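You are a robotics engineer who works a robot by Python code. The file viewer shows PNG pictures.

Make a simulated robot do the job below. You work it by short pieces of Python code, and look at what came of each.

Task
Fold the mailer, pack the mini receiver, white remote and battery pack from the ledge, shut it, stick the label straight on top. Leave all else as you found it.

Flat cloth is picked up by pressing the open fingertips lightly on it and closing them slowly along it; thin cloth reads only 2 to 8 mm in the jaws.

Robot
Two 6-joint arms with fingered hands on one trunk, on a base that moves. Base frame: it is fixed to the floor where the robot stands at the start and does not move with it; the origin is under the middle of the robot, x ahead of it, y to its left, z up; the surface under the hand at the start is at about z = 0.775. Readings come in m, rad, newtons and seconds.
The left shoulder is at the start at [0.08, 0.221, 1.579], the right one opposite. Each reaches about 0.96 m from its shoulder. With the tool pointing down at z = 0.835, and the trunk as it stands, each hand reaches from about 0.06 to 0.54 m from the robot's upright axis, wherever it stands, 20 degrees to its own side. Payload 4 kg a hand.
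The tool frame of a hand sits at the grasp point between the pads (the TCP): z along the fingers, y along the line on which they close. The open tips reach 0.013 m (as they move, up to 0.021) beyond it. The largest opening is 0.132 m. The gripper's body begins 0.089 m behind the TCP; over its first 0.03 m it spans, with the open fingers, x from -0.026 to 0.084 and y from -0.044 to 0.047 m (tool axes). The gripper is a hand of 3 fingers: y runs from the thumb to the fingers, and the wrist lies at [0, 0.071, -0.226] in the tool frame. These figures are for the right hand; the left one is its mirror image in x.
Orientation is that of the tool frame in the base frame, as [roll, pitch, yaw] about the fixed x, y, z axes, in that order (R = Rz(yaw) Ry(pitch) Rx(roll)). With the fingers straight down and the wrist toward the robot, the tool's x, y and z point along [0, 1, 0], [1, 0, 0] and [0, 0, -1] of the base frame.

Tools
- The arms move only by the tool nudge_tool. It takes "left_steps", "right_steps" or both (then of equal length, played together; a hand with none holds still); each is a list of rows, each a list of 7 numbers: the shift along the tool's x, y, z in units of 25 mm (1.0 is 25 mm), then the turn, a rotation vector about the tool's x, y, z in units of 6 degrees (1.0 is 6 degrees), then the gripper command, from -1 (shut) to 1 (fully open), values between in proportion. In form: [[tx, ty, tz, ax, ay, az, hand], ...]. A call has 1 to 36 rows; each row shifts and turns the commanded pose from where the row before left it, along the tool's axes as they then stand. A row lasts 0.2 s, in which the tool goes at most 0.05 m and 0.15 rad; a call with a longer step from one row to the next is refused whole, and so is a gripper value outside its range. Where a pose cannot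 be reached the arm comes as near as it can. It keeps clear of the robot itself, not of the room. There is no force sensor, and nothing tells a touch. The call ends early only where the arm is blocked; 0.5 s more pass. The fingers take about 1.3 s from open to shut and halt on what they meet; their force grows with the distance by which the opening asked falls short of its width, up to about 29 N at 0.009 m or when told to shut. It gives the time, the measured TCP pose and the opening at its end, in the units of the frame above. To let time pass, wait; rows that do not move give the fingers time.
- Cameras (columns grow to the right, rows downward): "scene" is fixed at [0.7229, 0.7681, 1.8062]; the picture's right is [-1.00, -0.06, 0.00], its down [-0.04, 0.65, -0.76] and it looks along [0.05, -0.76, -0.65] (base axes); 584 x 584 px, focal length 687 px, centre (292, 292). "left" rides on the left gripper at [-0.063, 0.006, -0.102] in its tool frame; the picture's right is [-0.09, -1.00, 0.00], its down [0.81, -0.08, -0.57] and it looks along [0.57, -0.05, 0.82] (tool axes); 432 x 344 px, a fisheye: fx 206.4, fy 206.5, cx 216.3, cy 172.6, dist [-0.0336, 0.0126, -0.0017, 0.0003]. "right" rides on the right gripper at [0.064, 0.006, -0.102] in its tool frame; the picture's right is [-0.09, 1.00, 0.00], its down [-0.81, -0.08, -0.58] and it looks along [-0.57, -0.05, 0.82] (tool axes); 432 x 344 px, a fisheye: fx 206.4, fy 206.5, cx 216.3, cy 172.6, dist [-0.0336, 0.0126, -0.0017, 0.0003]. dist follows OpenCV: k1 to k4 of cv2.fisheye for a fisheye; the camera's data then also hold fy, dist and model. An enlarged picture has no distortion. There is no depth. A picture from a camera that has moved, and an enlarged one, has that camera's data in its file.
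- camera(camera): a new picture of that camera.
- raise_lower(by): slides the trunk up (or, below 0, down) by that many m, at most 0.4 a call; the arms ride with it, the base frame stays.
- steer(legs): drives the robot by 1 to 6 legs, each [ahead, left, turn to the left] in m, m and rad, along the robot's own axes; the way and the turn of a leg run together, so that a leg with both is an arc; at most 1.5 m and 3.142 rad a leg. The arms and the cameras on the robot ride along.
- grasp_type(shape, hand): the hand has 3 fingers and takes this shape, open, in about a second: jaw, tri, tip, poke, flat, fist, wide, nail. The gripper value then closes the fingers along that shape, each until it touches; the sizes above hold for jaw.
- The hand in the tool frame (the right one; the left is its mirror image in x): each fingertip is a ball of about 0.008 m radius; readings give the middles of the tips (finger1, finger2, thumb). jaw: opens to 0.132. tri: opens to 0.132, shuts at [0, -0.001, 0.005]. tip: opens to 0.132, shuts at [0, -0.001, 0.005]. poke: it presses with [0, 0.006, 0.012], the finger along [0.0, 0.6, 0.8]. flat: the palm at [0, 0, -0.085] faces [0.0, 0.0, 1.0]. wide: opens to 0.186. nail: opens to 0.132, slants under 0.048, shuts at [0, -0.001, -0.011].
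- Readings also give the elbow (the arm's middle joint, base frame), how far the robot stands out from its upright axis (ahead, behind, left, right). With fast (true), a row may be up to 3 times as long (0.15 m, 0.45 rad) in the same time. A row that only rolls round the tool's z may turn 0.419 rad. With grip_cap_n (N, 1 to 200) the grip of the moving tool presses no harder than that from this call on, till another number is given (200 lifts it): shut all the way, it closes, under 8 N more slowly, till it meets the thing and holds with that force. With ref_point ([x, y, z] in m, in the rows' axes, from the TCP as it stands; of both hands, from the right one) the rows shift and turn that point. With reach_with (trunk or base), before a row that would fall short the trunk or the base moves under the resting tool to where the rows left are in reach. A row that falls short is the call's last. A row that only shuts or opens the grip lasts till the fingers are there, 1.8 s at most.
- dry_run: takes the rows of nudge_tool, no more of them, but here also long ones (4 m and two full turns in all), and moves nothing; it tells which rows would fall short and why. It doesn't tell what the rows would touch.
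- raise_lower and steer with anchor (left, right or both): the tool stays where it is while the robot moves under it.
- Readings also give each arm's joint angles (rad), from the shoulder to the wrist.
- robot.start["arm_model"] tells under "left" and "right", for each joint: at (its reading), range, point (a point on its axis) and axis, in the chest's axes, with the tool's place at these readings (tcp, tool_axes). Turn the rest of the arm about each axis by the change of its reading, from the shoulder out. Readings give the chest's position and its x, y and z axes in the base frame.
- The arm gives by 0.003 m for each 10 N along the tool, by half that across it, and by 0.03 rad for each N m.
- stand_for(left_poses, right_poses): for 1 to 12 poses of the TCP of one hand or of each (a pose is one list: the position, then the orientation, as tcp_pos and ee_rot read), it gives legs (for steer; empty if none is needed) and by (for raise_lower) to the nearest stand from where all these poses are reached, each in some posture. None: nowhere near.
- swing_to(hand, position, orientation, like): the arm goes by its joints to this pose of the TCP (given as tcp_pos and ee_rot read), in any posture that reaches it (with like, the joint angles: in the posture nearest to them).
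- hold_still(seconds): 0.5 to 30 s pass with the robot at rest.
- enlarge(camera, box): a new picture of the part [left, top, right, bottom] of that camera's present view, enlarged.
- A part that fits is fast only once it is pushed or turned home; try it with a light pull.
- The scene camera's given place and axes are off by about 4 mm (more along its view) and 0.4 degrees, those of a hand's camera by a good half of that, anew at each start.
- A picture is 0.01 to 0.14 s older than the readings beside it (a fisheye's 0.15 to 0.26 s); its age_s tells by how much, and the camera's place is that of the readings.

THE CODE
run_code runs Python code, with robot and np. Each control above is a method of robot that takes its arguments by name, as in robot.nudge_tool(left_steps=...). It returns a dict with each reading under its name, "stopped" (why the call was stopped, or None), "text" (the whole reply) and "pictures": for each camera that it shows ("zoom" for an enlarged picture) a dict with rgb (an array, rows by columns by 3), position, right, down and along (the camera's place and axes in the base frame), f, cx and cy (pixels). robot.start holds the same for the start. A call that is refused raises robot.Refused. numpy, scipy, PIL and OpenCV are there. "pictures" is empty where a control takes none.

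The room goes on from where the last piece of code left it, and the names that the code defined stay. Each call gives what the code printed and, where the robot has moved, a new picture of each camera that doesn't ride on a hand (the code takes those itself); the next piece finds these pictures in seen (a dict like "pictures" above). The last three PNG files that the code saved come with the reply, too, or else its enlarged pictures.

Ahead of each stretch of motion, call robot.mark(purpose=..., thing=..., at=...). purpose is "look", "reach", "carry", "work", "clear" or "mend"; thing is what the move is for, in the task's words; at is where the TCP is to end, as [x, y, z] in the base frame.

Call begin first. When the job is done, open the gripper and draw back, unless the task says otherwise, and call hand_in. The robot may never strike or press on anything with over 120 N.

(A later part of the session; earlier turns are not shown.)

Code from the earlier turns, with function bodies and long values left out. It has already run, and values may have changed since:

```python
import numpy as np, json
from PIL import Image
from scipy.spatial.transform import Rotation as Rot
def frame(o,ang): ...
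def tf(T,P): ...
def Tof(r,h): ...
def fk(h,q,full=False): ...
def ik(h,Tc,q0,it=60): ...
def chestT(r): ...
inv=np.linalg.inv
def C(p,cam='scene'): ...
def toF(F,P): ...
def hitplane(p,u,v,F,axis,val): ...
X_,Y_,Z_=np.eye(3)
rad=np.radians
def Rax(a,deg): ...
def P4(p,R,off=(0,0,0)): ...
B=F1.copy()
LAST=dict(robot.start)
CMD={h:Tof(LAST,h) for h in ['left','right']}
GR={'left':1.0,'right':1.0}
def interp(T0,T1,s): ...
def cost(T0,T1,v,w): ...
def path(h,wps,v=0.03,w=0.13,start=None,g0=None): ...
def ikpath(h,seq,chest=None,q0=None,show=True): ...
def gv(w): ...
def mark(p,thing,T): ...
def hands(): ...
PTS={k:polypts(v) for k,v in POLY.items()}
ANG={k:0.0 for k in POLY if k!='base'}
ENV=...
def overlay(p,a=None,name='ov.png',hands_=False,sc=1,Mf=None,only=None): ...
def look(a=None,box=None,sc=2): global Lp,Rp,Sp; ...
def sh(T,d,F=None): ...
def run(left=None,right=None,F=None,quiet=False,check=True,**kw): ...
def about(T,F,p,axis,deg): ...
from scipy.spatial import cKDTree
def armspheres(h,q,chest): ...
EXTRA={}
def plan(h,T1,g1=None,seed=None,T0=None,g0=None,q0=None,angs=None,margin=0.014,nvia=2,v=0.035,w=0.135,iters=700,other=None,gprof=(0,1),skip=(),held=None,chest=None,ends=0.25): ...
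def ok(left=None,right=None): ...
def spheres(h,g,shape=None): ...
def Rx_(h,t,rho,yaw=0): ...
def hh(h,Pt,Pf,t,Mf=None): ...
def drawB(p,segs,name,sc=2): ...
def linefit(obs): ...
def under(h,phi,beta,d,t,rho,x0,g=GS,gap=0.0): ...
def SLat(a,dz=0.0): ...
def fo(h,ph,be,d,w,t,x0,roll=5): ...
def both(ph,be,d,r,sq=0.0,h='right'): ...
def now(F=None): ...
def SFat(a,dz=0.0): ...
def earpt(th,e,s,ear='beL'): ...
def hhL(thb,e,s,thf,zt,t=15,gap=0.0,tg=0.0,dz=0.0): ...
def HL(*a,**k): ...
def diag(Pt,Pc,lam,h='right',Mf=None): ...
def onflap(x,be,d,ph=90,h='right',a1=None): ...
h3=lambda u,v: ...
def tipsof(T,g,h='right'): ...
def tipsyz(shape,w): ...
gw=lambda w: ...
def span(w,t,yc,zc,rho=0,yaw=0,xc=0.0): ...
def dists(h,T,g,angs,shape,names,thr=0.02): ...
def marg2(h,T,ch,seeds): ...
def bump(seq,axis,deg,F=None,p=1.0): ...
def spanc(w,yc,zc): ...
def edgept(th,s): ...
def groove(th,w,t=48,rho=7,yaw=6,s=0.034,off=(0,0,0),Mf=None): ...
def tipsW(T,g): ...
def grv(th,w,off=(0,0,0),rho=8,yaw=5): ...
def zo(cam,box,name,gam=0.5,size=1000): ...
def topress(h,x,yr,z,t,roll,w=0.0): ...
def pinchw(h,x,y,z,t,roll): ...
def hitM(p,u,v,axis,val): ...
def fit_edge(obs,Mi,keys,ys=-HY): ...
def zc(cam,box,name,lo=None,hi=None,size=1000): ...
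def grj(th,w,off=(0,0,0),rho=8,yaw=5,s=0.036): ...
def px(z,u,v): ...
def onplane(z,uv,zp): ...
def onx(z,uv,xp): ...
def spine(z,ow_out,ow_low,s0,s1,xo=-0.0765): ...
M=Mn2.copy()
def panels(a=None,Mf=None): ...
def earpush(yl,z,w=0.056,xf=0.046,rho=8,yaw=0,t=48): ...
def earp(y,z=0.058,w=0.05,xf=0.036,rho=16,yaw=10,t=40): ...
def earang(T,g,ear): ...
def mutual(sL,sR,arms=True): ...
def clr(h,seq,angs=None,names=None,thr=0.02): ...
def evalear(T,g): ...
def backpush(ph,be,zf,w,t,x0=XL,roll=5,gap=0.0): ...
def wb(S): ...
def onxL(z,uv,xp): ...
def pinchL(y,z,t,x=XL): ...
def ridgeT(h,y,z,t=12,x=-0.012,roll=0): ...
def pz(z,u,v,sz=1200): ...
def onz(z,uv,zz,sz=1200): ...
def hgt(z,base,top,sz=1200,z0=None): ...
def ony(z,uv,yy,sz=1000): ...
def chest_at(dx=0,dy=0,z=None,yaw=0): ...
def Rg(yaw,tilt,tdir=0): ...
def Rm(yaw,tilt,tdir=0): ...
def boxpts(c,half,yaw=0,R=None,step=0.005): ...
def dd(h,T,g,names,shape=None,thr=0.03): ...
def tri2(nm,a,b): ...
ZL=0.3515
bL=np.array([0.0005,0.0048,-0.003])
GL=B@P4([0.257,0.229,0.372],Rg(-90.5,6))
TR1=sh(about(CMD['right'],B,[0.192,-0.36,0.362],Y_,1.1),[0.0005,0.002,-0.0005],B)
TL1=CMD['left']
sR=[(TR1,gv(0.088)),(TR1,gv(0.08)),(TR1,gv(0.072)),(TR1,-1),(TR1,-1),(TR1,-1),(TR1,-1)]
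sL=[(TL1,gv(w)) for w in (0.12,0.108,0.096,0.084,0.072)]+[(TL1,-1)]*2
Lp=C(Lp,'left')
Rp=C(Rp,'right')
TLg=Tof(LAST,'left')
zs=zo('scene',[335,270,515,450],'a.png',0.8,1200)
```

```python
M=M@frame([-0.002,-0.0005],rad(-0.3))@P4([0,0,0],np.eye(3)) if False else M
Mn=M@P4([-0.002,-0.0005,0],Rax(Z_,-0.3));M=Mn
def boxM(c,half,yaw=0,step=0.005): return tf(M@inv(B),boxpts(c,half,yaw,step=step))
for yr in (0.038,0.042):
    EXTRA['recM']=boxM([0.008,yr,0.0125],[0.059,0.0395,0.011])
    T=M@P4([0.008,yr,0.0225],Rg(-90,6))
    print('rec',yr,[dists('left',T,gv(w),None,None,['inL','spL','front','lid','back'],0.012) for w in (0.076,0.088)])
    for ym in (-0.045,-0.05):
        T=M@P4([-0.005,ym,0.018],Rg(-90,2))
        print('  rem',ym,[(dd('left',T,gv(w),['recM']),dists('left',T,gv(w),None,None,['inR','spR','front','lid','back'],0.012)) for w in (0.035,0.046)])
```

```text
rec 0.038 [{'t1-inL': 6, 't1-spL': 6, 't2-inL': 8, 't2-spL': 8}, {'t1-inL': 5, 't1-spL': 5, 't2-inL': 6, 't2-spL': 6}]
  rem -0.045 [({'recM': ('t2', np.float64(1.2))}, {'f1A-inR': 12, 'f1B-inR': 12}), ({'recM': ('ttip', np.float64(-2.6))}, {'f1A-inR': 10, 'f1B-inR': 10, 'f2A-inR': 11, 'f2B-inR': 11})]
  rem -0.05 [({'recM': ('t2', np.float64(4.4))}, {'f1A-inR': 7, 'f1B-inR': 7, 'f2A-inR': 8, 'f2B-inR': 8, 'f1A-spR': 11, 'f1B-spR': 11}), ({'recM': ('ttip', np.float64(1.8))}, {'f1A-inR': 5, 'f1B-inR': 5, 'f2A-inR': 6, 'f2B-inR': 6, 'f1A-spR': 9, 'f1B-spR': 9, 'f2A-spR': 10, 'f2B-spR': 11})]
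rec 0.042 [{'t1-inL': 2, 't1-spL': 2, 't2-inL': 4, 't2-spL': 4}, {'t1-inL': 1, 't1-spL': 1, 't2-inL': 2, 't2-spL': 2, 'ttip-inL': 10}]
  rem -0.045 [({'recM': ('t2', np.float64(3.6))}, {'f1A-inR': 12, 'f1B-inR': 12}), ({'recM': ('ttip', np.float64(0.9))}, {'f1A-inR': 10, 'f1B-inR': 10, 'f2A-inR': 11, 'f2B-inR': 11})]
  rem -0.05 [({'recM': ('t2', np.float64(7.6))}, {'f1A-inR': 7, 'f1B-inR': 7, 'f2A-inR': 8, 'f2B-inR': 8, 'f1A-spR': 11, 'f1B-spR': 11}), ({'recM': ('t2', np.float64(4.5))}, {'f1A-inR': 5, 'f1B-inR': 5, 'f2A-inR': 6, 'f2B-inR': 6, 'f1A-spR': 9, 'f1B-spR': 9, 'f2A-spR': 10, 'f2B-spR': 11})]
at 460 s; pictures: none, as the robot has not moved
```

```python
EXTRA['recM']=boxM([0.006,0.030,0.0125],[0.059,0.0395,0.011])
for x in (-0.002,0,0.002):
    T=M@P4([x,-0.052,0.0165],Rg(175,0))
    print(x,[(dd('right',T,gv(w),['recM']),list(dists('right',T,gv(w),None,None,['inR','spR','front','lid','back'],0.012).items())[:3]) for w in (0.076,0.086)])
print(marg2('right',T,chestT(LAST),[np.array([-0.6,0.3,0,1,-0.6,-0.9,-2])]))
def heldbox(Tg,c,half,yaw):
    g=[np.linspace(-a+half[2],a-half[2],max(2,int(2*a/0.018))) for a in half[:2]];P=np.array([[x,y,0] for x in g[0] for y in g[1]])@Rax(Z_,yaw).T+c
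    return tf(inv(Tg),tf(B,P)),np.full(len(P),half[2]*1.35)
HREC=heldbox(TLg,[0.2575,0.229,0.3625],[0.059,0.0395,0.011],-0.5)
del EXTRA['receiver'];rec_pts=EXTRA.pop('recM')
Orec=B@P4([0.2575,0.229,0.3515],Rax(Z_,-0.5))   # the receiver's bottom centre
PlaceL=M@P4([0.006,0.030,0.0025],np.eye(3))@inv(Orec)@TLg
print(toF(M,PlaceL[:3,3]))
U1=sh(CMD['left'],[-0.004,0.004,0.016],B)
Ab=sh(PlaceL,[-0.004,0,0.085],M)
pL=plan('left',Ab,-1,seed=np.array([-0.52,0.4,0,0.9,-0.7,-1.5,-1.0]),T0=U1,g0=gv(0.076),margin=0.03,v=0.04,iters=500,held=HREC,gprof=(0.999,1))
print(len(pL))
```

```text
-0.002 [({'recM': ('f2', np.float64(17.7))}, [('t1-back', 9), ('f1A-front', 10), ('f2A-front', 11)]), ({'recM': ('f2', np.float64(17.4))}, [('t1-back', 8), ('f1A-front', 9), ('f2A-front', 10)])]
0 [({'recM': ('f2', np.float64(17.6))}, [('t1-back', 7), ('t1-lid', 9), ('t2-back', 9)]), ({'recM': ('f2', np.float64(17.4))}, [('t1-back', 6), ('t1-lid', 8), ('t2-back', 8)])]
0.002 [({'recM': ('f2', np.float64(17.6))}, [('t1-back', 5), ('t2-back', 7), ('t1-lid', 8)]), ({'recM': ('f2', np.float64(17.5))}, [('t1-back', 4), ('t1-lid', 6), ('t2-back', 6)])]
(np.float64(0.7749218508667086), np.int64(7), array([-0.5009,  0.0506,  0.    ,  1.5447, -0.5357, -1.125 , -2.227 ]))
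[0.0059 0.0306 0.0228]
plan left len 1.770 viol 0.0287 lim 0.000 mind [-6, 15, 33, 89, 100, 100, 100, 100, 100, 100, 100, 100, 100, 100, 100, 100, 100, 100, 100, 100, 92, 74, 63, 23, -8, -8]
49
at 460 s; pictures: none, as the robot has not moved
```

```python
ch=chestT(LAST)
for T in (Ab,PlaceL,sh(PlaceL,[0,0,0.04],M)):
    for sd in ([-0.52,0.4,0,0.9,-0.7,-1.5,-1.0],[-0.5,0.2,0,1.4,-0.7,-1.7,-1.1]):
        q,e=ik('left',inv(ch)@T,np.array(sd),200);print(q.round(2),round(e,4))
print(LAST['left_joint angles'])
print([ (k,round(1000*(cKDTree(v).query(tf(Ab,HREC[0]))[0].min()))) for k,v in {**ENV,**EXTRA}.items()])
print(clr('left',[(Ab,gv(0.076))]))
```

```text
[-0.57  0.26  0.    1.55 -0.73 -1.9  -1.38] 0.0
[-0.57  0.26  0.    1.55 -0.73 -1.9  -1.38] 0.0
[-0.57  0.27  0.    1.28 -0.69 -1.71 -1.21] 0.0
[-0.57  0.27  0.    1.28 -0.69 -1.71 -1.21] 0.0
[-0.57  0.26  0.    1.41 -0.71 -1.8  -1.29] 0.0
[-0.57  0.26  0.    1.41 -0.71 -1.8  -1.29] 0.0
[0.112, 1.127, 0.0, 0.794, -0.691, -1.691, -1.812]
[('ledge', 277), ('rtable', 304), ('drawer', 170), ('board', 309), ('stand', 303), ('wall', 378), ('printer', 435), ('label', 477), ('remote', 466), ('pack', 372)]
[('', 99)]
at 460 s; pictures: none, as the robot has not moved
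```

```python
def comp(h,T,g,q0,held=None,chest=None,other=None):
    chest=chestT(LAST) if chest is None else chest
    q,e=ik(h,inv(chest)@T,np.array(q0),200);_,p_,_=fk(h,q,True);pw=tf(chest,p_)
    Cc,Rr=spheres(h,g)
    if held is not None: Cc=np.r_[Cc,held[0]];Rr=np.r_[Rr,held[1]]
    t=np.linspace(0,1,4)[:,None];W=np.r_[tf(T,Cc),pw[5]+(pw[4]-pw[5])*t,pw[3:4]];Rr=np.r_[Rr,[0.055]*4,0.066]
    PT=panels();o={}
    for k,P in {**{k:tf(PT[k],PTS[k]) for k in PT},**ENV,**EXTRA}.items():
        d=cKDTree(P).query(W)[0]-Rr
        if d.min()<0.04: o[k]=(int(d.min()*1000),toF(B,W[d.argmin()]).round(3).tolist())
    oh='left' if h=='right' else 'right';ot=other or (CMD[oh],GR[oh]);Co,Ro=spheres(oh,ot[1]);Co=tf(ot[0],Co)
    qo=ik(oh,inv(chest)@ot[0],LAST[oh+'_joint angles'],100)[0];a_,b_=armspheres(oh,qo,chest);Co=np.r_[Co,a_];Ro=np.r_[Ro,b_]
    D=np.linalg.norm(W[:,None]-Co[None],axis=2)-Rr[:,None]-Ro[None];i,j=np.unravel_index(D.argmin(),D.shape)
    o['other']=(int(D.min()*1000),toF(B,W[i]).round(3).tolist(),toF(B,Co[j]).round(3).tolist());o['elbow']=(toF(B,pw[3]).round(3).tolist(),p_[3].round(3).tolist())
    return o
print(comp('left',Ab,gv(0.076),[-0.57,0.26,0,1.55,-0.73,-1.9,-1.38],HREC))
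print(comp('left',PlaceL,gv(0.076),[-0.57,0.26,0,1.55,-0.73,-1.9,-1.38],HREC))
print(comp('left',U1,gv(0.076),LAST['left_joint angles'],HREC))
print(toF(B,np.array(LAST['right_elbow'])),toF(B,np.array(LAST['left_elbow'])))
```

```text
{'front': (28, [-0.062, -0.069, 0.098]), 'back': (25, [0.024, -0.126, 0.097]), 'lid': (18, [0.028, -0.108, 0.098]), 'spL': (38, [-0.013, -0.053, 0.093]), 'inL': (38, [-0.013, -0.053, 0.093]), 'other': (97, [-0.058, -0.172, 0.331], [-0.075, -0.354, 0.463]), 'elbow': ([-0.345, 0.014, 0.29], [0.187, 0.149, -0.352])}
{'base': (-1, [-0.005, -0.1, 0.012]), 'front': (20, [-0.058, -0.07, 0.013]), 'back': (8, [0.036, -0.09, 0.012]), 'feL': (20, [-0.008, -0.045, 0.07]), 'beL': (20, [-0.008, -0.045, 0.07]), 'outL': (20, [-0.008, -0.045, 0.07]), 'spL': (13, [-0.008, -0.045, 0.07]), 'inL': (13, [-0.008, -0.045, 0.07]), 'other': (155, [-0.054, -0.173, 0.246], [-0.104, -0.354, 0.458]), 'elbow': ([-0.341, 0.012, 0.292], [0.191, 0.147, -0.351])}
{'ledge': (9, [0.225, 0.228, 0.376]), 'board': (24, [0.236, 0.181, 0.431]), 'remote': (14, [0.302, 0.265, 0.376]), 'other': (353, [-0.101, 0.128, 0.521], [-0.075, -0.354, 0.463]), 'elbow': ([-0.101, 0.128, 0.521], [0.429, 0.264, -0.121])}
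[-0.1374 -0.3541  0.4475] [-0.1067  0.1218  0.5173]
at 460 s; pictures: none, as the robot has not moved
```

```python
from scipy.spatial.transform import Slerp
from scipy.interpolate import PchipInterpolator
def smooth(h,Ts,gs=None,v=0.035,w=0.13,T0=None,g0=None):
    Ts=[CMD[h] if T0 is None else T0]+list(Ts);g0=GR[h] if g0 is None else g0
    gs=[g0]+(list(gs) if gs is not None else [g0]*(len(Ts)-1))
    s=np.r_[0,np.cumsum([max(cost(a,b,v,w),1e-3) for a,b in zip(Ts,Ts[1:])])]
    P=PchipInterpolator(s,np.array([T[:3,3] for T in Ts]));R=Slerp(s,Rot.from_matrix([T[:3,:3] for T in Ts]))
    def at(x):
        T=np.eye(4);T[:3,3]=P(x);T[:3,:3]=R(min(x,s[-1])).as_matrix();return T
    xs=np.linspace(0,s[-1],300);TT=[at(x) for x in xs];c=np.r_[0,np.cumsum([cost(a,b,v,w) for a,b in zip(TT,TT[1:])])];n=max(1,int(np.ceil(c[-1]-1e-6)))
    xx=np.interp(np.arange(1,n+1)*c[-1]/n,c,xs);return [(at(x),float(np.interp(x,s,gs))) for x in xx]
def seqclr(h,seq,held=None,g=None,angs=None,skip=(),chest=None,q0=None):
    chest=chestT(LAST) if chest is None else chest;Q,E=ikpath(h,seq,chest=chest,q0=q0)
    PT=panels(angs);D={**{k:tf(PT[k],PTS[k]) for k in PT},**ENV,**EXTRA};ks=[k for k in D if k not in skip]
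    lab=np.concatenate([[i]*len(D[k]) for i,k in enumerate(ks)]);tr=cKDTree(np.concatenate([D[k] for k in ks]));out=[]
    for (T,g_),q in zip(seq,Q):
        Cc,Rr=spheres(h,g_ if g is None else g)
        if held is not None: Cc=np.r_[Cc,held[0]];Rr=np.r_[Rr,held[1]]
        pw=tf(chest,fk(h,q,True)[1]);t=np.linspace(0,1,4)[:,None];W=np.r_[tf(T,Cc),pw[5]+(pw[4]-pw[5])*t,pw[3:4]];Rr=np.r_[Rr,[0.055]*4,0.066]
        d,i=tr.query(W);d=d-Rr;j=d.argmin();Wb=tf(inv(B),W);tb=np.where(Wb[:,0]>-0.183-Rr,Wb[:,2]+0.003-Rr,1).min()
        out.append('%s %d'%((ks[lab[i[j]]],d[j]*1000) if d[j]<tb else ('table',tb*1000)))
    print(out);return Q
R0=TLg[:3,:3]
def WB(p,T): X=T.copy();X[:3,3]=tf(B,p);return X
Ab=sh(PlaceL,[-0.006,0,0.09],M)
Wp=[U1,WB([0.19,0.235,0.40],U1),WB([0.07,0.17,0.37],interp(U1,Ab,0.3)),WB([-0.035,0.03,0.26],interp(U1,Ab,0.7)),sh(Ab,[-0.006,0.025,0.045],M),Ab]
sL=[(sh(CMD['left'],[0,0.001,0.007],B),-1)]+smooth('left',Wp,T0=sh(CMD['left'],[0,0.001,0.007],B),g0=-1,v=0.038)
Q=seqclr('left',sL,HREC,gv(0.076));print(mutual(sL,[(CMD['right'],gv(0.076))]));ok(left=sL)
```

```text
left 18 rows; max err 0.0387 margins [1.3  1.02 0.49 1.99 0.   0.83] maxstep 0.24 q_end [-0.57  0.25  0.    1.56 -0.73 -1.92 -1.39]
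['ledge 0', 'ledge 19', 'ledge 24', 'ledge 21', 'ledge 15', 'ledge 28', 'ledge 54', 'ledge 80', 'ledge 102', 'tuck 113', 'tuck 93', 'tuck 81', 'tuck 71', 'lid 60', 'lid 48', 'lid 36', 'lid 27', 'lid 21']
[352, 353, 349, 342, 336, 328, 318, 308, 291, 261, 232, 203, 176, 148, 123, 104, 93, 95]
['left hand would fall short: row 6, 7, 8, 9, 10 (row 6: joint 5 at its end (1 is at the shoulder); short by 0.038 m and 0.017 rad; another posture of the arm reaches the last pose; with reach_with the robot looks for a place from which the rows are in reach)']
at 460 s; pictures: scene
```

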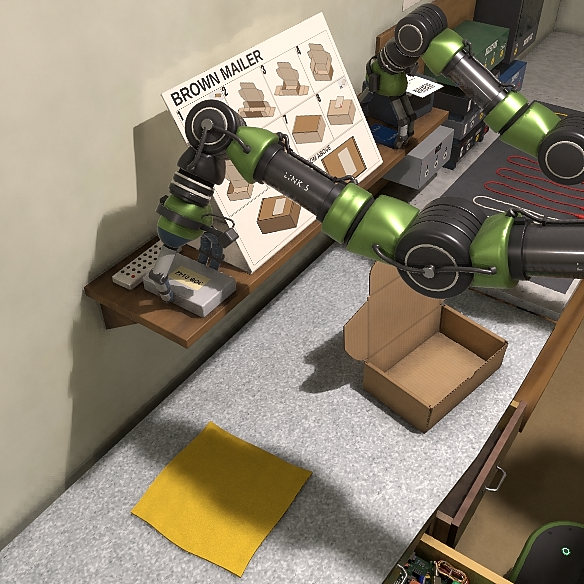

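```python
def tl(T,deg,tdir=0):
    X=T.copy();X[:3,:3]=B[:3,:3]@Rax(np.array([np.sin(rad(tdir)),-np.cos(rad(tdir)),0]),deg)@B[:3,:3].T@T[:3,:3];return X
Wp=[U1,tl(WB([0.185,0.235,0.405],U1),7),tl(WB([0.065,0.17,0.375],interp(U1,Ab,0.3)),20),tl(WB([-0.035,0.03,0.26],interp(U1,Ab,0.7)),18),tl(sh(Ab,[-0.006,0.025,0.045],M),6),Ab]
sL=[(sh(CMD['left'],[0,0.001,0.007],B),-1)]+smooth('left',Wp,T0=sh(CMD['left'],[0,0.001,0.007],B),g0=-1,v=0.038)
Q=seqclr('left',sL,HREC,gv(0.076));print(Q[:,5].round(2));print(mutual(sL,[(CMD['right'],gv(0.076))]))
if ok(left=sL):
    mark('carry','mini receiver',PlaceL)
    r=run(left=sL,F=M,grip_cap_n=18)
    look(None,[305,290,525,510])
```

```text
left 18 rows; max err 0.0000 margins [1.3  1.02 0.29 1.99 0.07 0.99] maxstep 0.31 q_end [-0.57  0.25  0.    1.56 -0.73 -1.92 -1.39]
['ledge 0', 'ledge 19', 'ledge 27', 'ledge 31', 'ledge 32', 'ledge 41', 'ledge 62', 'ledge 83', 'ledge 104', 'tuck 122', 'tuck 99', 'tuck 82', 'tuck 71', 'lid 60', 'lid 48', 'lid 36', 'lid 27', 'lid 21']
[-1.67 -1.77 -1.85 -1.89 -1.91 -1.92 -1.9  -1.91 -1.92 -1.92 -1.91 -1.9  -1.91 -1.93 -1.94 -1.94 -1.93 -1.92]
[352, 353, 351, 346, 341, 333, 329, 314, 289, 262, 233, 205, 178, 150, 125, 105, 94, 95]
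['every row is in reach']
left tcp [-0.0005  0.0264  0.115 ] meas-cmd(mm) [-0.4 -4.2  2.2] ang 0.14 w 0.073 tips [[-0.0117, -0.0201, 0.1084], [0.0128, -0.0203, 0.1113], [-0.0005, 0.0707, 0.1134]]
right tcp [ 0.3199 -0.1661  0.3656] meas-cmd(mm) [ 0.4 -0.2  0.7] ang 0.08 w 0.0745 tips [[0.2744, -0.1796, 0.3616], [0.2718, -0.1558, 0.3614], [0.365, -0.1646, 0.3606]]
stopped None clock 464.2
chest tilt [-0.0034  0.0006]
at 464 s; pictures: scene, s.png, l.png, r.png
```

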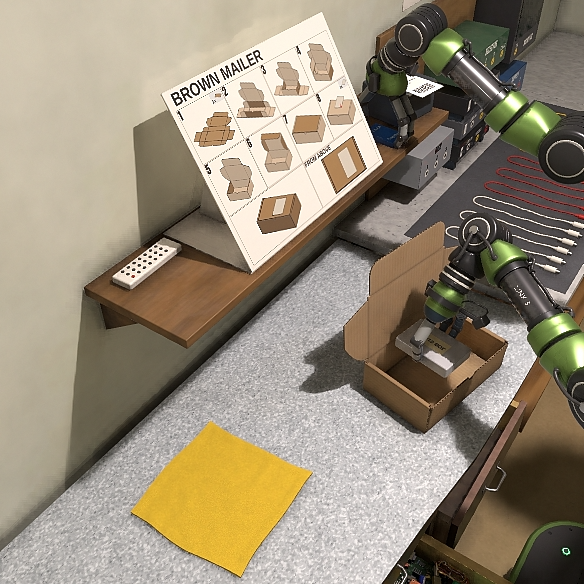

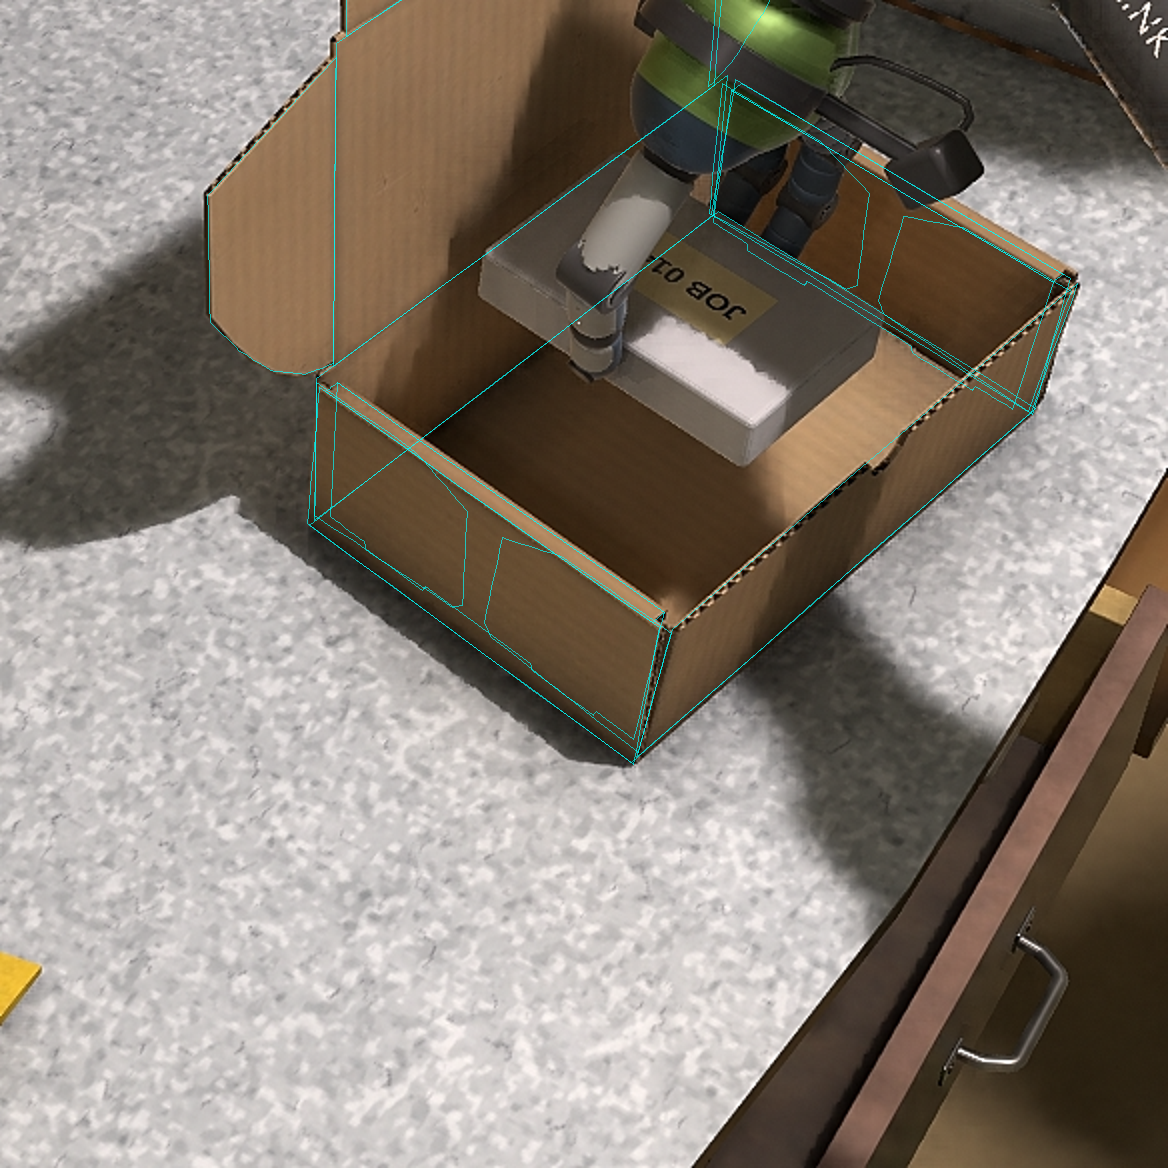

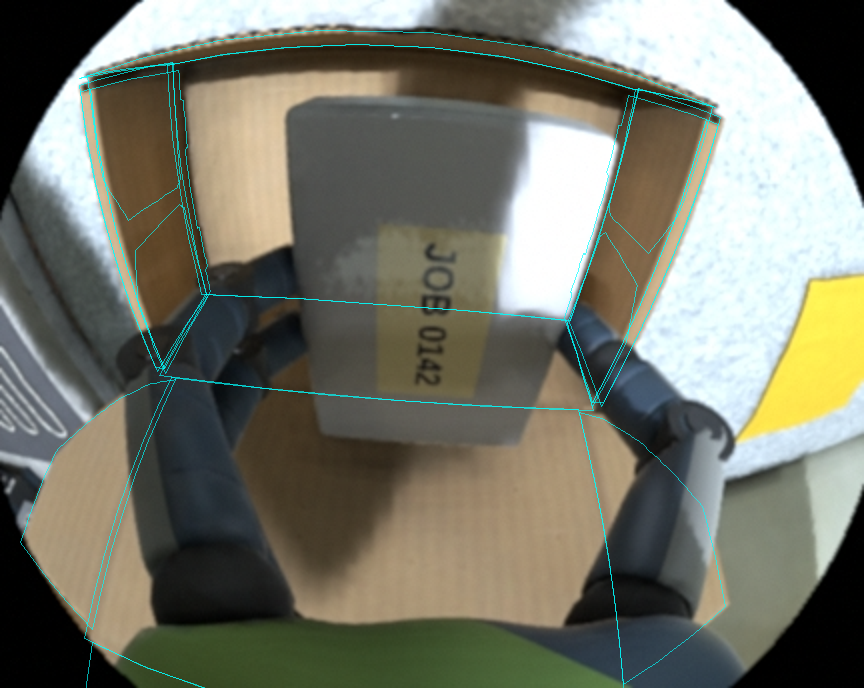

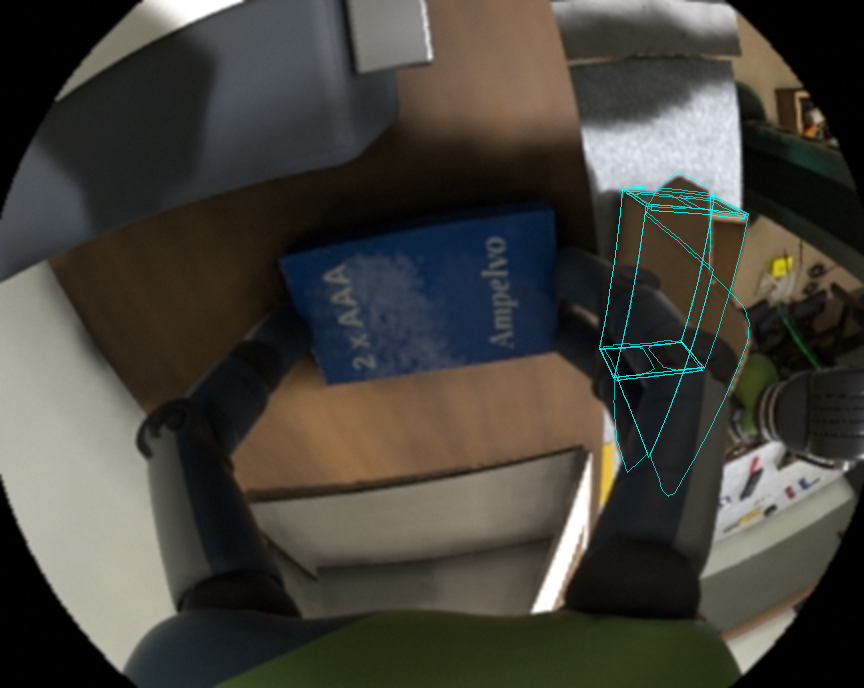

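```python
bM=np.array([0.0004,0.004,-0.0022])
Tp=sh(PlaceL,bM+[0,0,-0.0012],M)
sL=path('left',[(sh(Tp,[0,0,0.02],M),-1,0.025),(sh(Tp,[0,0,0.005],M),-1,0.015),(Tp,-1,0.005)])
r=run(left=sL,F=M)
look(None,[305,290,525,510])
```

```text
left tcp [0.0064 0.0302 0.0252] meas-cmd(mm) [ 0.  -4.3  5.8] ang 0.33 w 0.0727 tips [[-0.0049, -0.0163, 0.019], [0.0196, -0.0165, 0.0219], [0.0063, 0.0745, 0.0233]]
right tcp [ 0.3183 -0.1664  0.3678] meas-cmd(mm) [-1.2 -0.4  2.9] ang 0.15 w 0.0745 tips [[0.2728, -0.1798, 0.3638], [0.2702, -0.156, 0.3635], [0.3634, -0.1649, 0.3629]]
stopped None clock 465.7
chest tilt [-0.0024  0.0003]
at 466 s; pictures: scene, s.png, l.png, r.png
```

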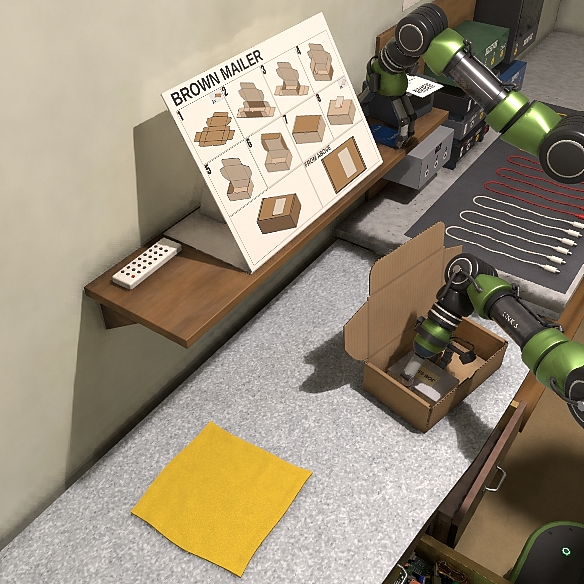

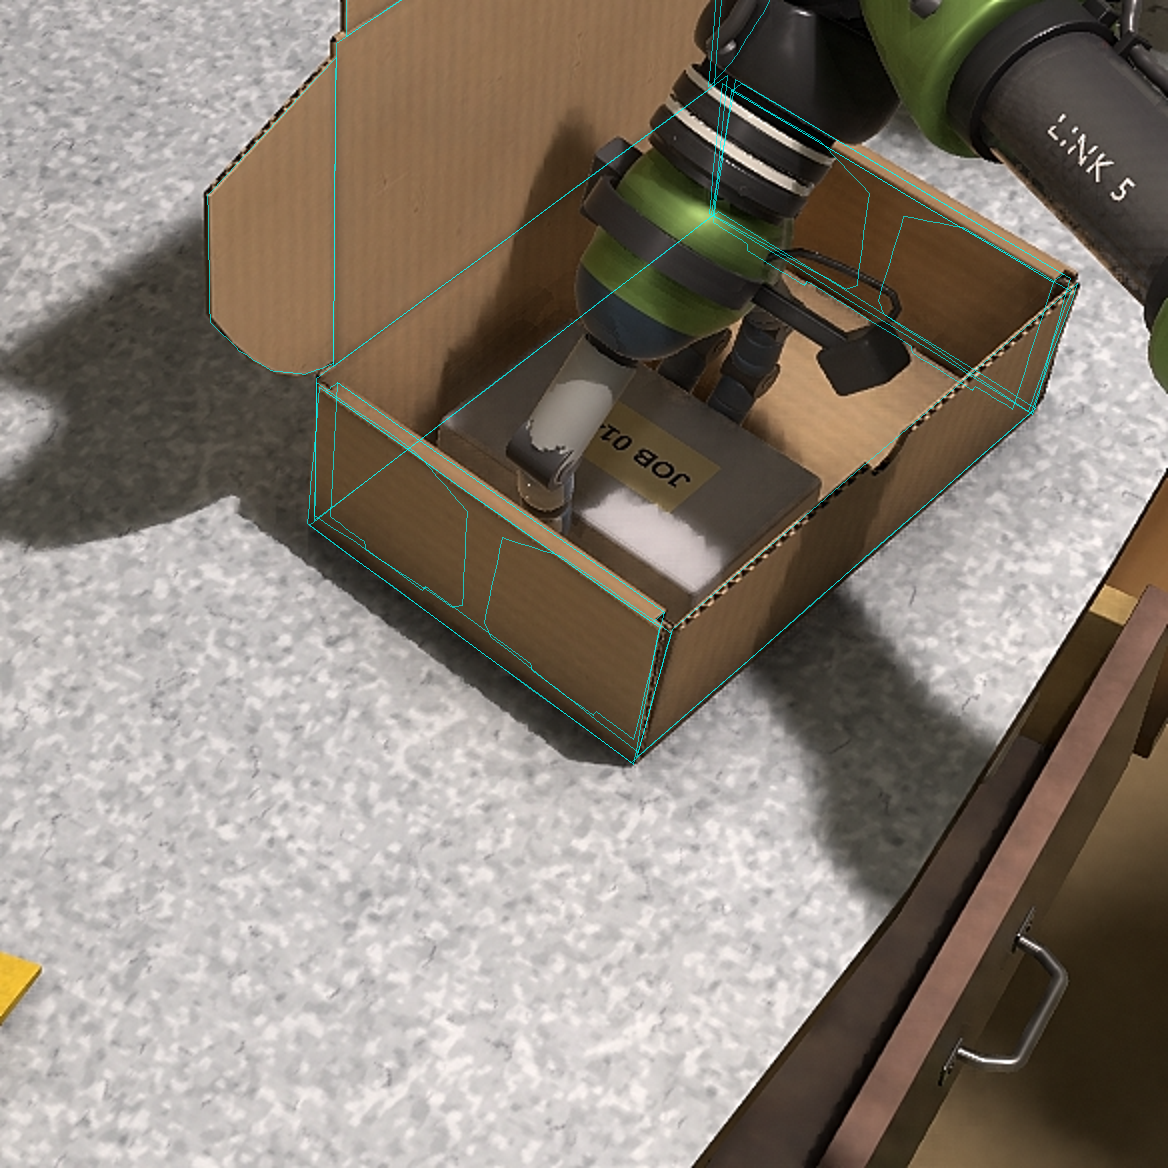

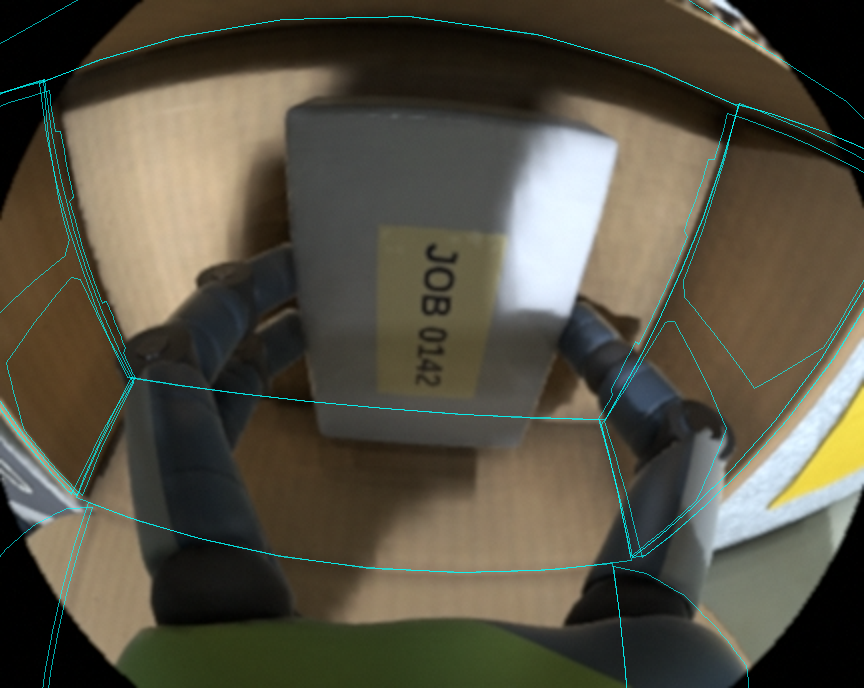

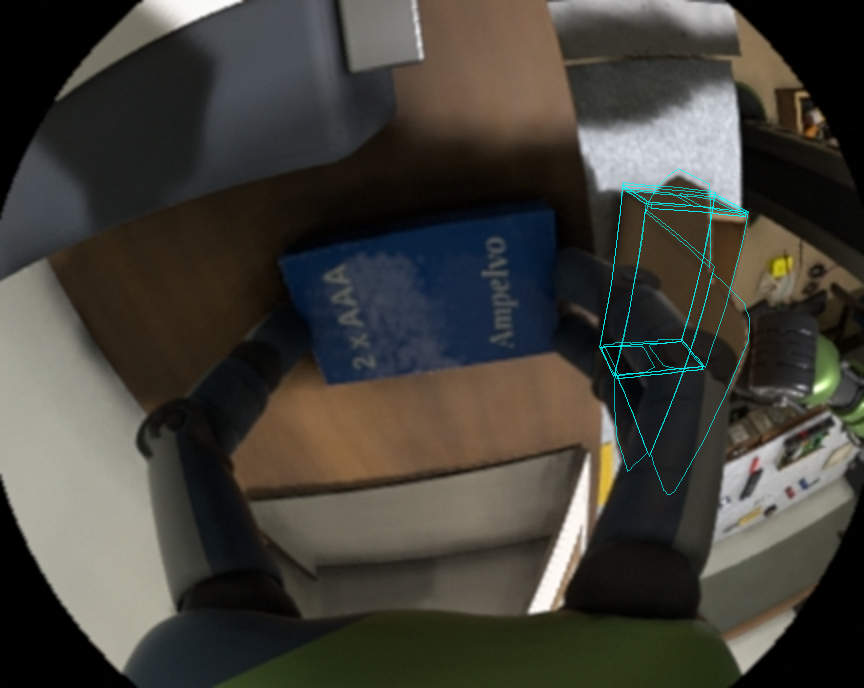

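```python
EXTRA['recM']=boxM([0.006,0.030,0.014],[0.059,0.0395,0.011])
NM=['board','stand','wall','printer','label','remote','ledge']
def remgrasp(psi,w,th=(0.3805,0.240),z=0.367,tilt=0):
    R=Rg(psi,tilt,psi+90);return B@P4([th[0],th[1],z-0.0043],R,[0,-w/2-0.0095,0.0043])
for psi in (-155,-160):
  for w in (0.132,0.115,0.10):
    for tilt in (0,4):
        T=remgrasp(psi,w,tilt=tilt);b=marg2('left',T,chestT(LAST),[np.array([0.2,1,0,0.7,0,-1,-2.8])])
        print(psi,w,tilt,toF(B,T[:3,3]).round(3),b[0].round(3),b[2].round(2),{k:(v[0],float(v[1])) for k,v in dd('left',T,gv(w),NM,thr=0.02).items()},dd('left',T,gv(0.04),['wall','board']))
```

```text
-155 0.132 0 [0.312 0.208 0.367] 0.196 [ 0.14  1.26  0.    0.5  -0.22 -1.09 -2.81] {'board': ('neck', 11.9), 'stand': ('nail', 11.4), 'wall': ('nail', 5.0), 'remote': ('ttip', 4.1), 'ledge': ('ftip', 2.6)} {'wall': ('t1', np.float64(22.8)), 'board': ('neck', np.float64(11.9))}
-155 0.132 4 [0.312 0.208 0.367] 0.184 [ 0.16  1.22  0.    0.58 -0.14 -1.11 -2.82] {'stand': ('nail', 11.7), 'wall': ('nail', 4.8), 'remote': ('ttip', 4.0), 'ledge': ('ftip', 1.8)} {'wall': ('t1', np.float64(23.9)), 'board': ('neck', np.float64(24.0))}
-155 0.115 0 [0.32  0.212 0.367] -0.003 [ 0.14  1.39  0.    0.22 -0.23 -0.95 -2.77] {'board': ('wrist', 12.4), 'stand': ('nail', 17.9), 'wall': ('nail', 5.3), 'remote': ('ttip', 4.6), 'ledge': ('ftip', 2.6)} {'wall': ('t1', np.float64(14.9)), 'board': ('wrist', np.float64(12.4))}
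-155 0.115 4 [0.32  0.212 0.367] 0.194 [ 0.16  1.29  0.    0.42 -0.15 -1.03 -2.81] {'stand': ('nail', 17.7), 'wall': ('nail', 5.0), 'remote': ('ttip', 4.6), 'ledge': ('ftip', 2.1)} {'wall': ('t1', np.float64(16.4)), 'board': ('wrist', np.float64(24.9))}
-155 0.1 0 [0.327 0.215 0.367] -0.04 [ 0.15  1.43  0.    0.22 -0.24 -0.9  -2.76] {'board': ('wrist', 9.0), 'wall': ('t1', 0.8), 'remote': ('ttip', 4.8), 'ledge': ('nail', 2.5)} {'wall': ('t1', np.float64(8.5)), 'board': ('wrist', np.float64(9.0))}
-155 0.1 4 [0.326 0.215 0.367] -0.018 [ 0.17  1.4   0.    0.22 -0.16 -0.9  -2.79] {'wall': ('t1', 1.2), 'remote': ('ttip', 4.8), 'ledge': ('ftip', 2.5)} {'wall': ('t1', np.float64(10.4)), 'board': ('wrist', np.float64(22.1))}
-160 0.132 0 [0.31  0.214 0.367] 0.077 [ 0.16  1.23  0.    0.56 -0.14 -1.1  -2.92] {'wall': ('nail', 4.6), 'remote': ('ttip', 4.1), 'ledge': ('ftip', 3.1)} {'wall': ('t1', np.float64(23.2)), 'board': ('neck', np.float64(20.8))}
-160 0.132 4 [0.309 0.214 0.367] 0.069 [ 0.18  1.21  0.    0.6  -0.07 -1.11 -2.93] {'wall': ('nail', 4.4), 'remote': ('ttip', 4.1), 'ledge': ('ftip', 2.7)} {'wall': ('t1', np.float64(24.3))}
-160 0.115 0 [0.318 0.217 0.367] 0.09 [ 0.16  1.32  0.    0.38 -0.15 -1.01 -2.91] {'wall': ('nail', 5.1), 'remote': ('ttip', 4.6), 'ledge': ('ftip', 2.9)} {'wall': ('t1', np.float64(15.3)), 'board': ('wrist', np.float64(21.6))}
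-160 0.115 4 [0.317 0.217 0.367] 0.073 [ 0.18  1.28  0.    0.45 -0.07 -1.04 -2.93] {'wall': ('nail', 4.8), 'remote': ('ttip', 4.6), 'ledge': ('ftip', 2.1)} {'wall': ('t1', np.float64(16.6))}
-160 0.1 0 [0.325 0.22  0.367] -0.026 [ 0.16  1.41  0.    0.22 -0.16 -0.9  -2.89] {'board': ('wrist', 18.2), 'wall': ('t1', 0.8), 'remote': ('ttip', 4.8), 'ledge': ('nail', 2.5)} {'wall': ('t1', np.float64(8.6)), 'board': ('wrist', np.float64(18.2))}
-160 0.1 4 [0.324 0.22  0.367] -0.012 [ 0.18  1.4   0.    0.22 -0.07 -0.9  -2.92] {'wall': ('t1', 0.8), 'remote': ('ttip', 4.8), 'ledge': ('nail', 1.6)} {'wall': ('t1', np.float64(10.4))}
at 466 s; pictures: none, as the robot has not moved
```

```python
GM=remgrasp(-160,0.132,tilt=2);PMr=sh(GM,np.array([-0.012,0.012,0.04])+bL,B)
T0=CMD['left'];Ta=sh(T0,[0,0,0.003],M)
rel=[(Ta,gv(0.09)),(Ta,gv(0.09))]
Up=sh(Ta,[-0.006,0,0.095],M)
Wp=[sh(Ta,[-0.001,0,0.04],M),Up,tl(WB([-0.035,0.03,0.255],interp(Up,PMr,0.25)),16),tl(WB([0.07,0.17,0.385],interp(Up,PMr,0.6)),18),tl(WB([0.2,0.235,0.43],interp(Up,PMr,0.9)),7),PMr]
sL=rel+smooth('left',Wp,[gv(0.09),gv(0.09),gv(0.1),gv(0.12),1,1],T0=Ta,g0=gv(0.09),v=0.043)
Q=seqclr('left',sL);print(Q[:,5].round(2));print(mutual(sL,[(CMD['right'],gv(0.076))]))
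if ok(left=sL):
    mark('reach','white remote',GM)
    r=run(left=sL)
    Lp,Rp=hands();Lp=C(Lp,'left');Rp=C(Rp,'right')
    Image.fromarray(Lp['rgb']).resize((1080,860),Image.BICUBIC).save('l.png')
    zs=zo('scene',[335,270,515,450],'a.png',0.8,900)
```

```text
left 20 rows; max err 0.0000 margins [1.31 0.96 0.25 2.03 0.09 0.03] maxstep 0.39 q_end [ 0.19  1.21  0.    0.71 -0.08 -1.23 -2.97]
['recM 0', 'recM 0', 'spL 17', 'spL 29', 'spL 62', 'lid 90', 'dustL 102', 'dustL 115', 'tuck 129', 'tuck 133', 'tuck 140', 'ledge 116', 'ledge 89', 'ledge 67', 'ledge 58', 'ledge 66', 'ledge 74', 'ledge 64', 'remote 46', 'wall 15']
[-1.7  -1.7  -1.8  -1.9  -1.92 -1.89 -1.84 -1.78 -1.71 -1.69 -1.68 -1.67 -1.65 -1.63 -1.64 -1.63 -1.59 -1.51 -1.4  -1.23]
[160, 160, 129, 102, 93, 109, 138, 172, 206, 239, 273, 307, 334, 350, 359, 368, 373, 379, 379, 381]
['every row is in reach']
left tcp [0.2982 0.2257 0.404 ] meas-cmd(mm) [ 0.2 -5.4  0. ] ang 0.45 w 0.1318 tips [[0.2249, 0.211, 0.3981], [0.2325, 0.1889, 0.3985], [0.3689, 0.2509, 0.4011]]
right tcp [ 0.2476 -0.3661  0.3647] meas-cmd(mm) [-0.4 -0.5  0.8] ang 0.21 w 0.0745 tips [[0.2003, -0.3695, 0.3608], [0.2028, -0.3458, 0.3605], [0.292, -0.3743, 0.3597]]
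stopped None clock 470.5
chest tilt [-0.0041 -0.0005]
at 471 s; pictures: scene, l.png, a.png
```

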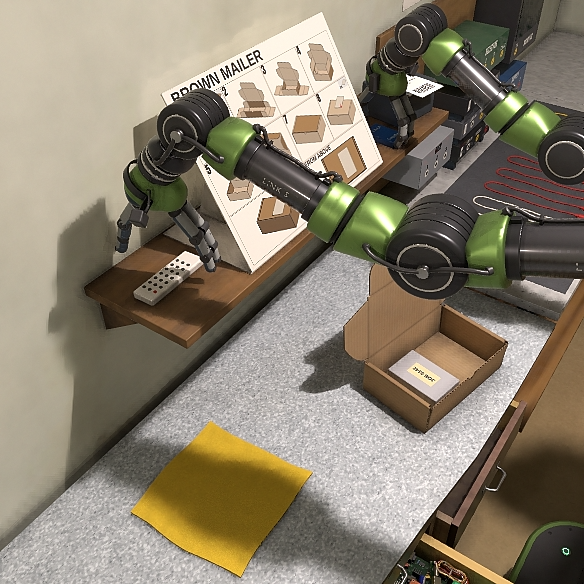

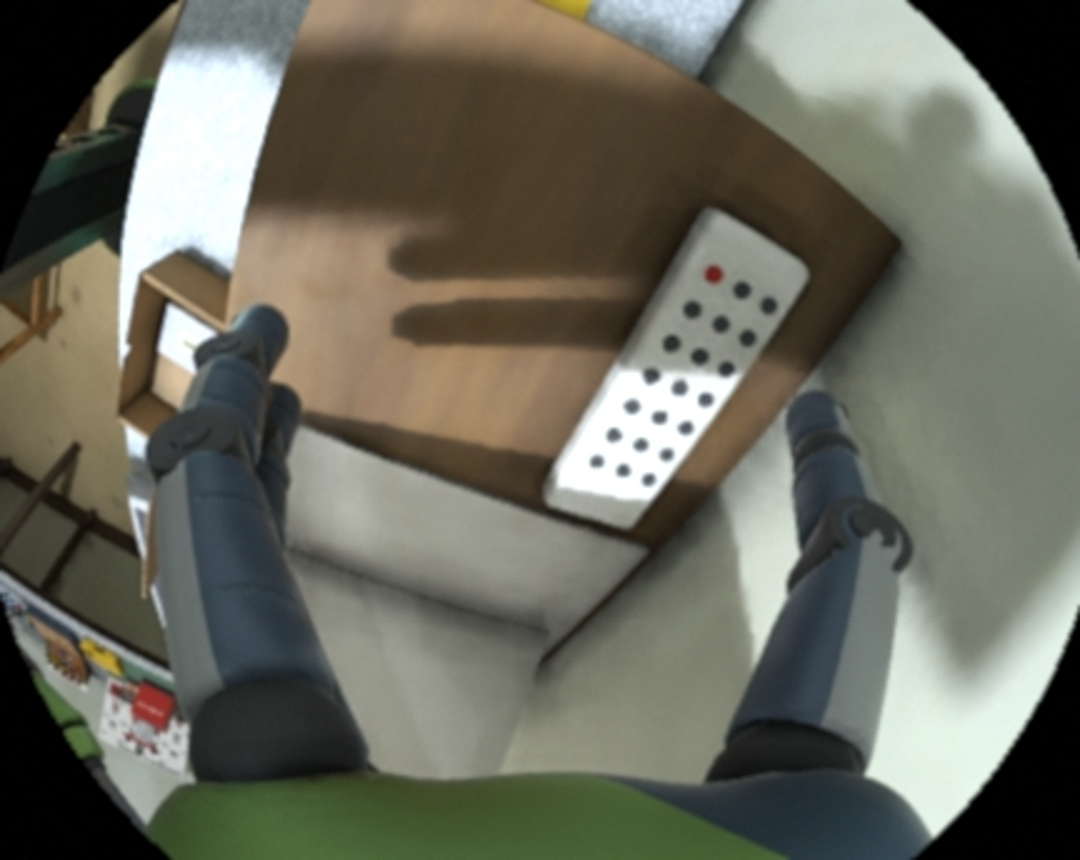

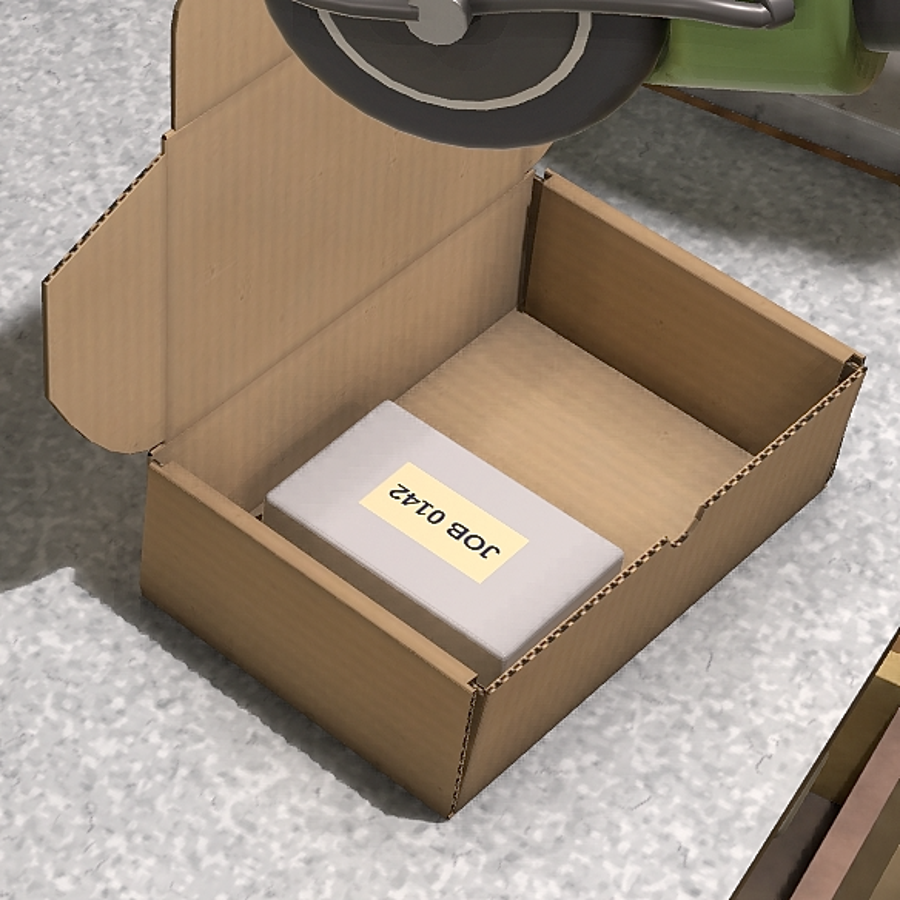

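```python
za2=zo('scene',[90,215,260,345],'a.png',1.0,1200)
zl3=zo('left',[200,70,375,235],'b.png',0.9,1000)
for nm,uv in (('red',(714,274)),):
    print(hitplane(Lp,uv[0]/2.5,uv[1]/2.5,B,2,0.3645).round(4))
for uv in ((708,206),(810,270),(628,529),(543,497)): print(hitplane(Lp,uv[0]/2.5,uv[1]/2.5,B,2,0.362).round(4))
print(hitplane(Lp,901/2.5,242/2.5,B,2,ZL).round(4))
```

```text
[0.3341 0.2646 0.3645]
[0.3225 0.281  0.362 ]
[0.3627 0.2823 0.362 ]
[0.3673 0.1601 0.362 ]
[0.3279 0.162  0.362 ]
[0.3964 0.3126 0.3515]
at 471 s; pictures: a.png, b.png
```

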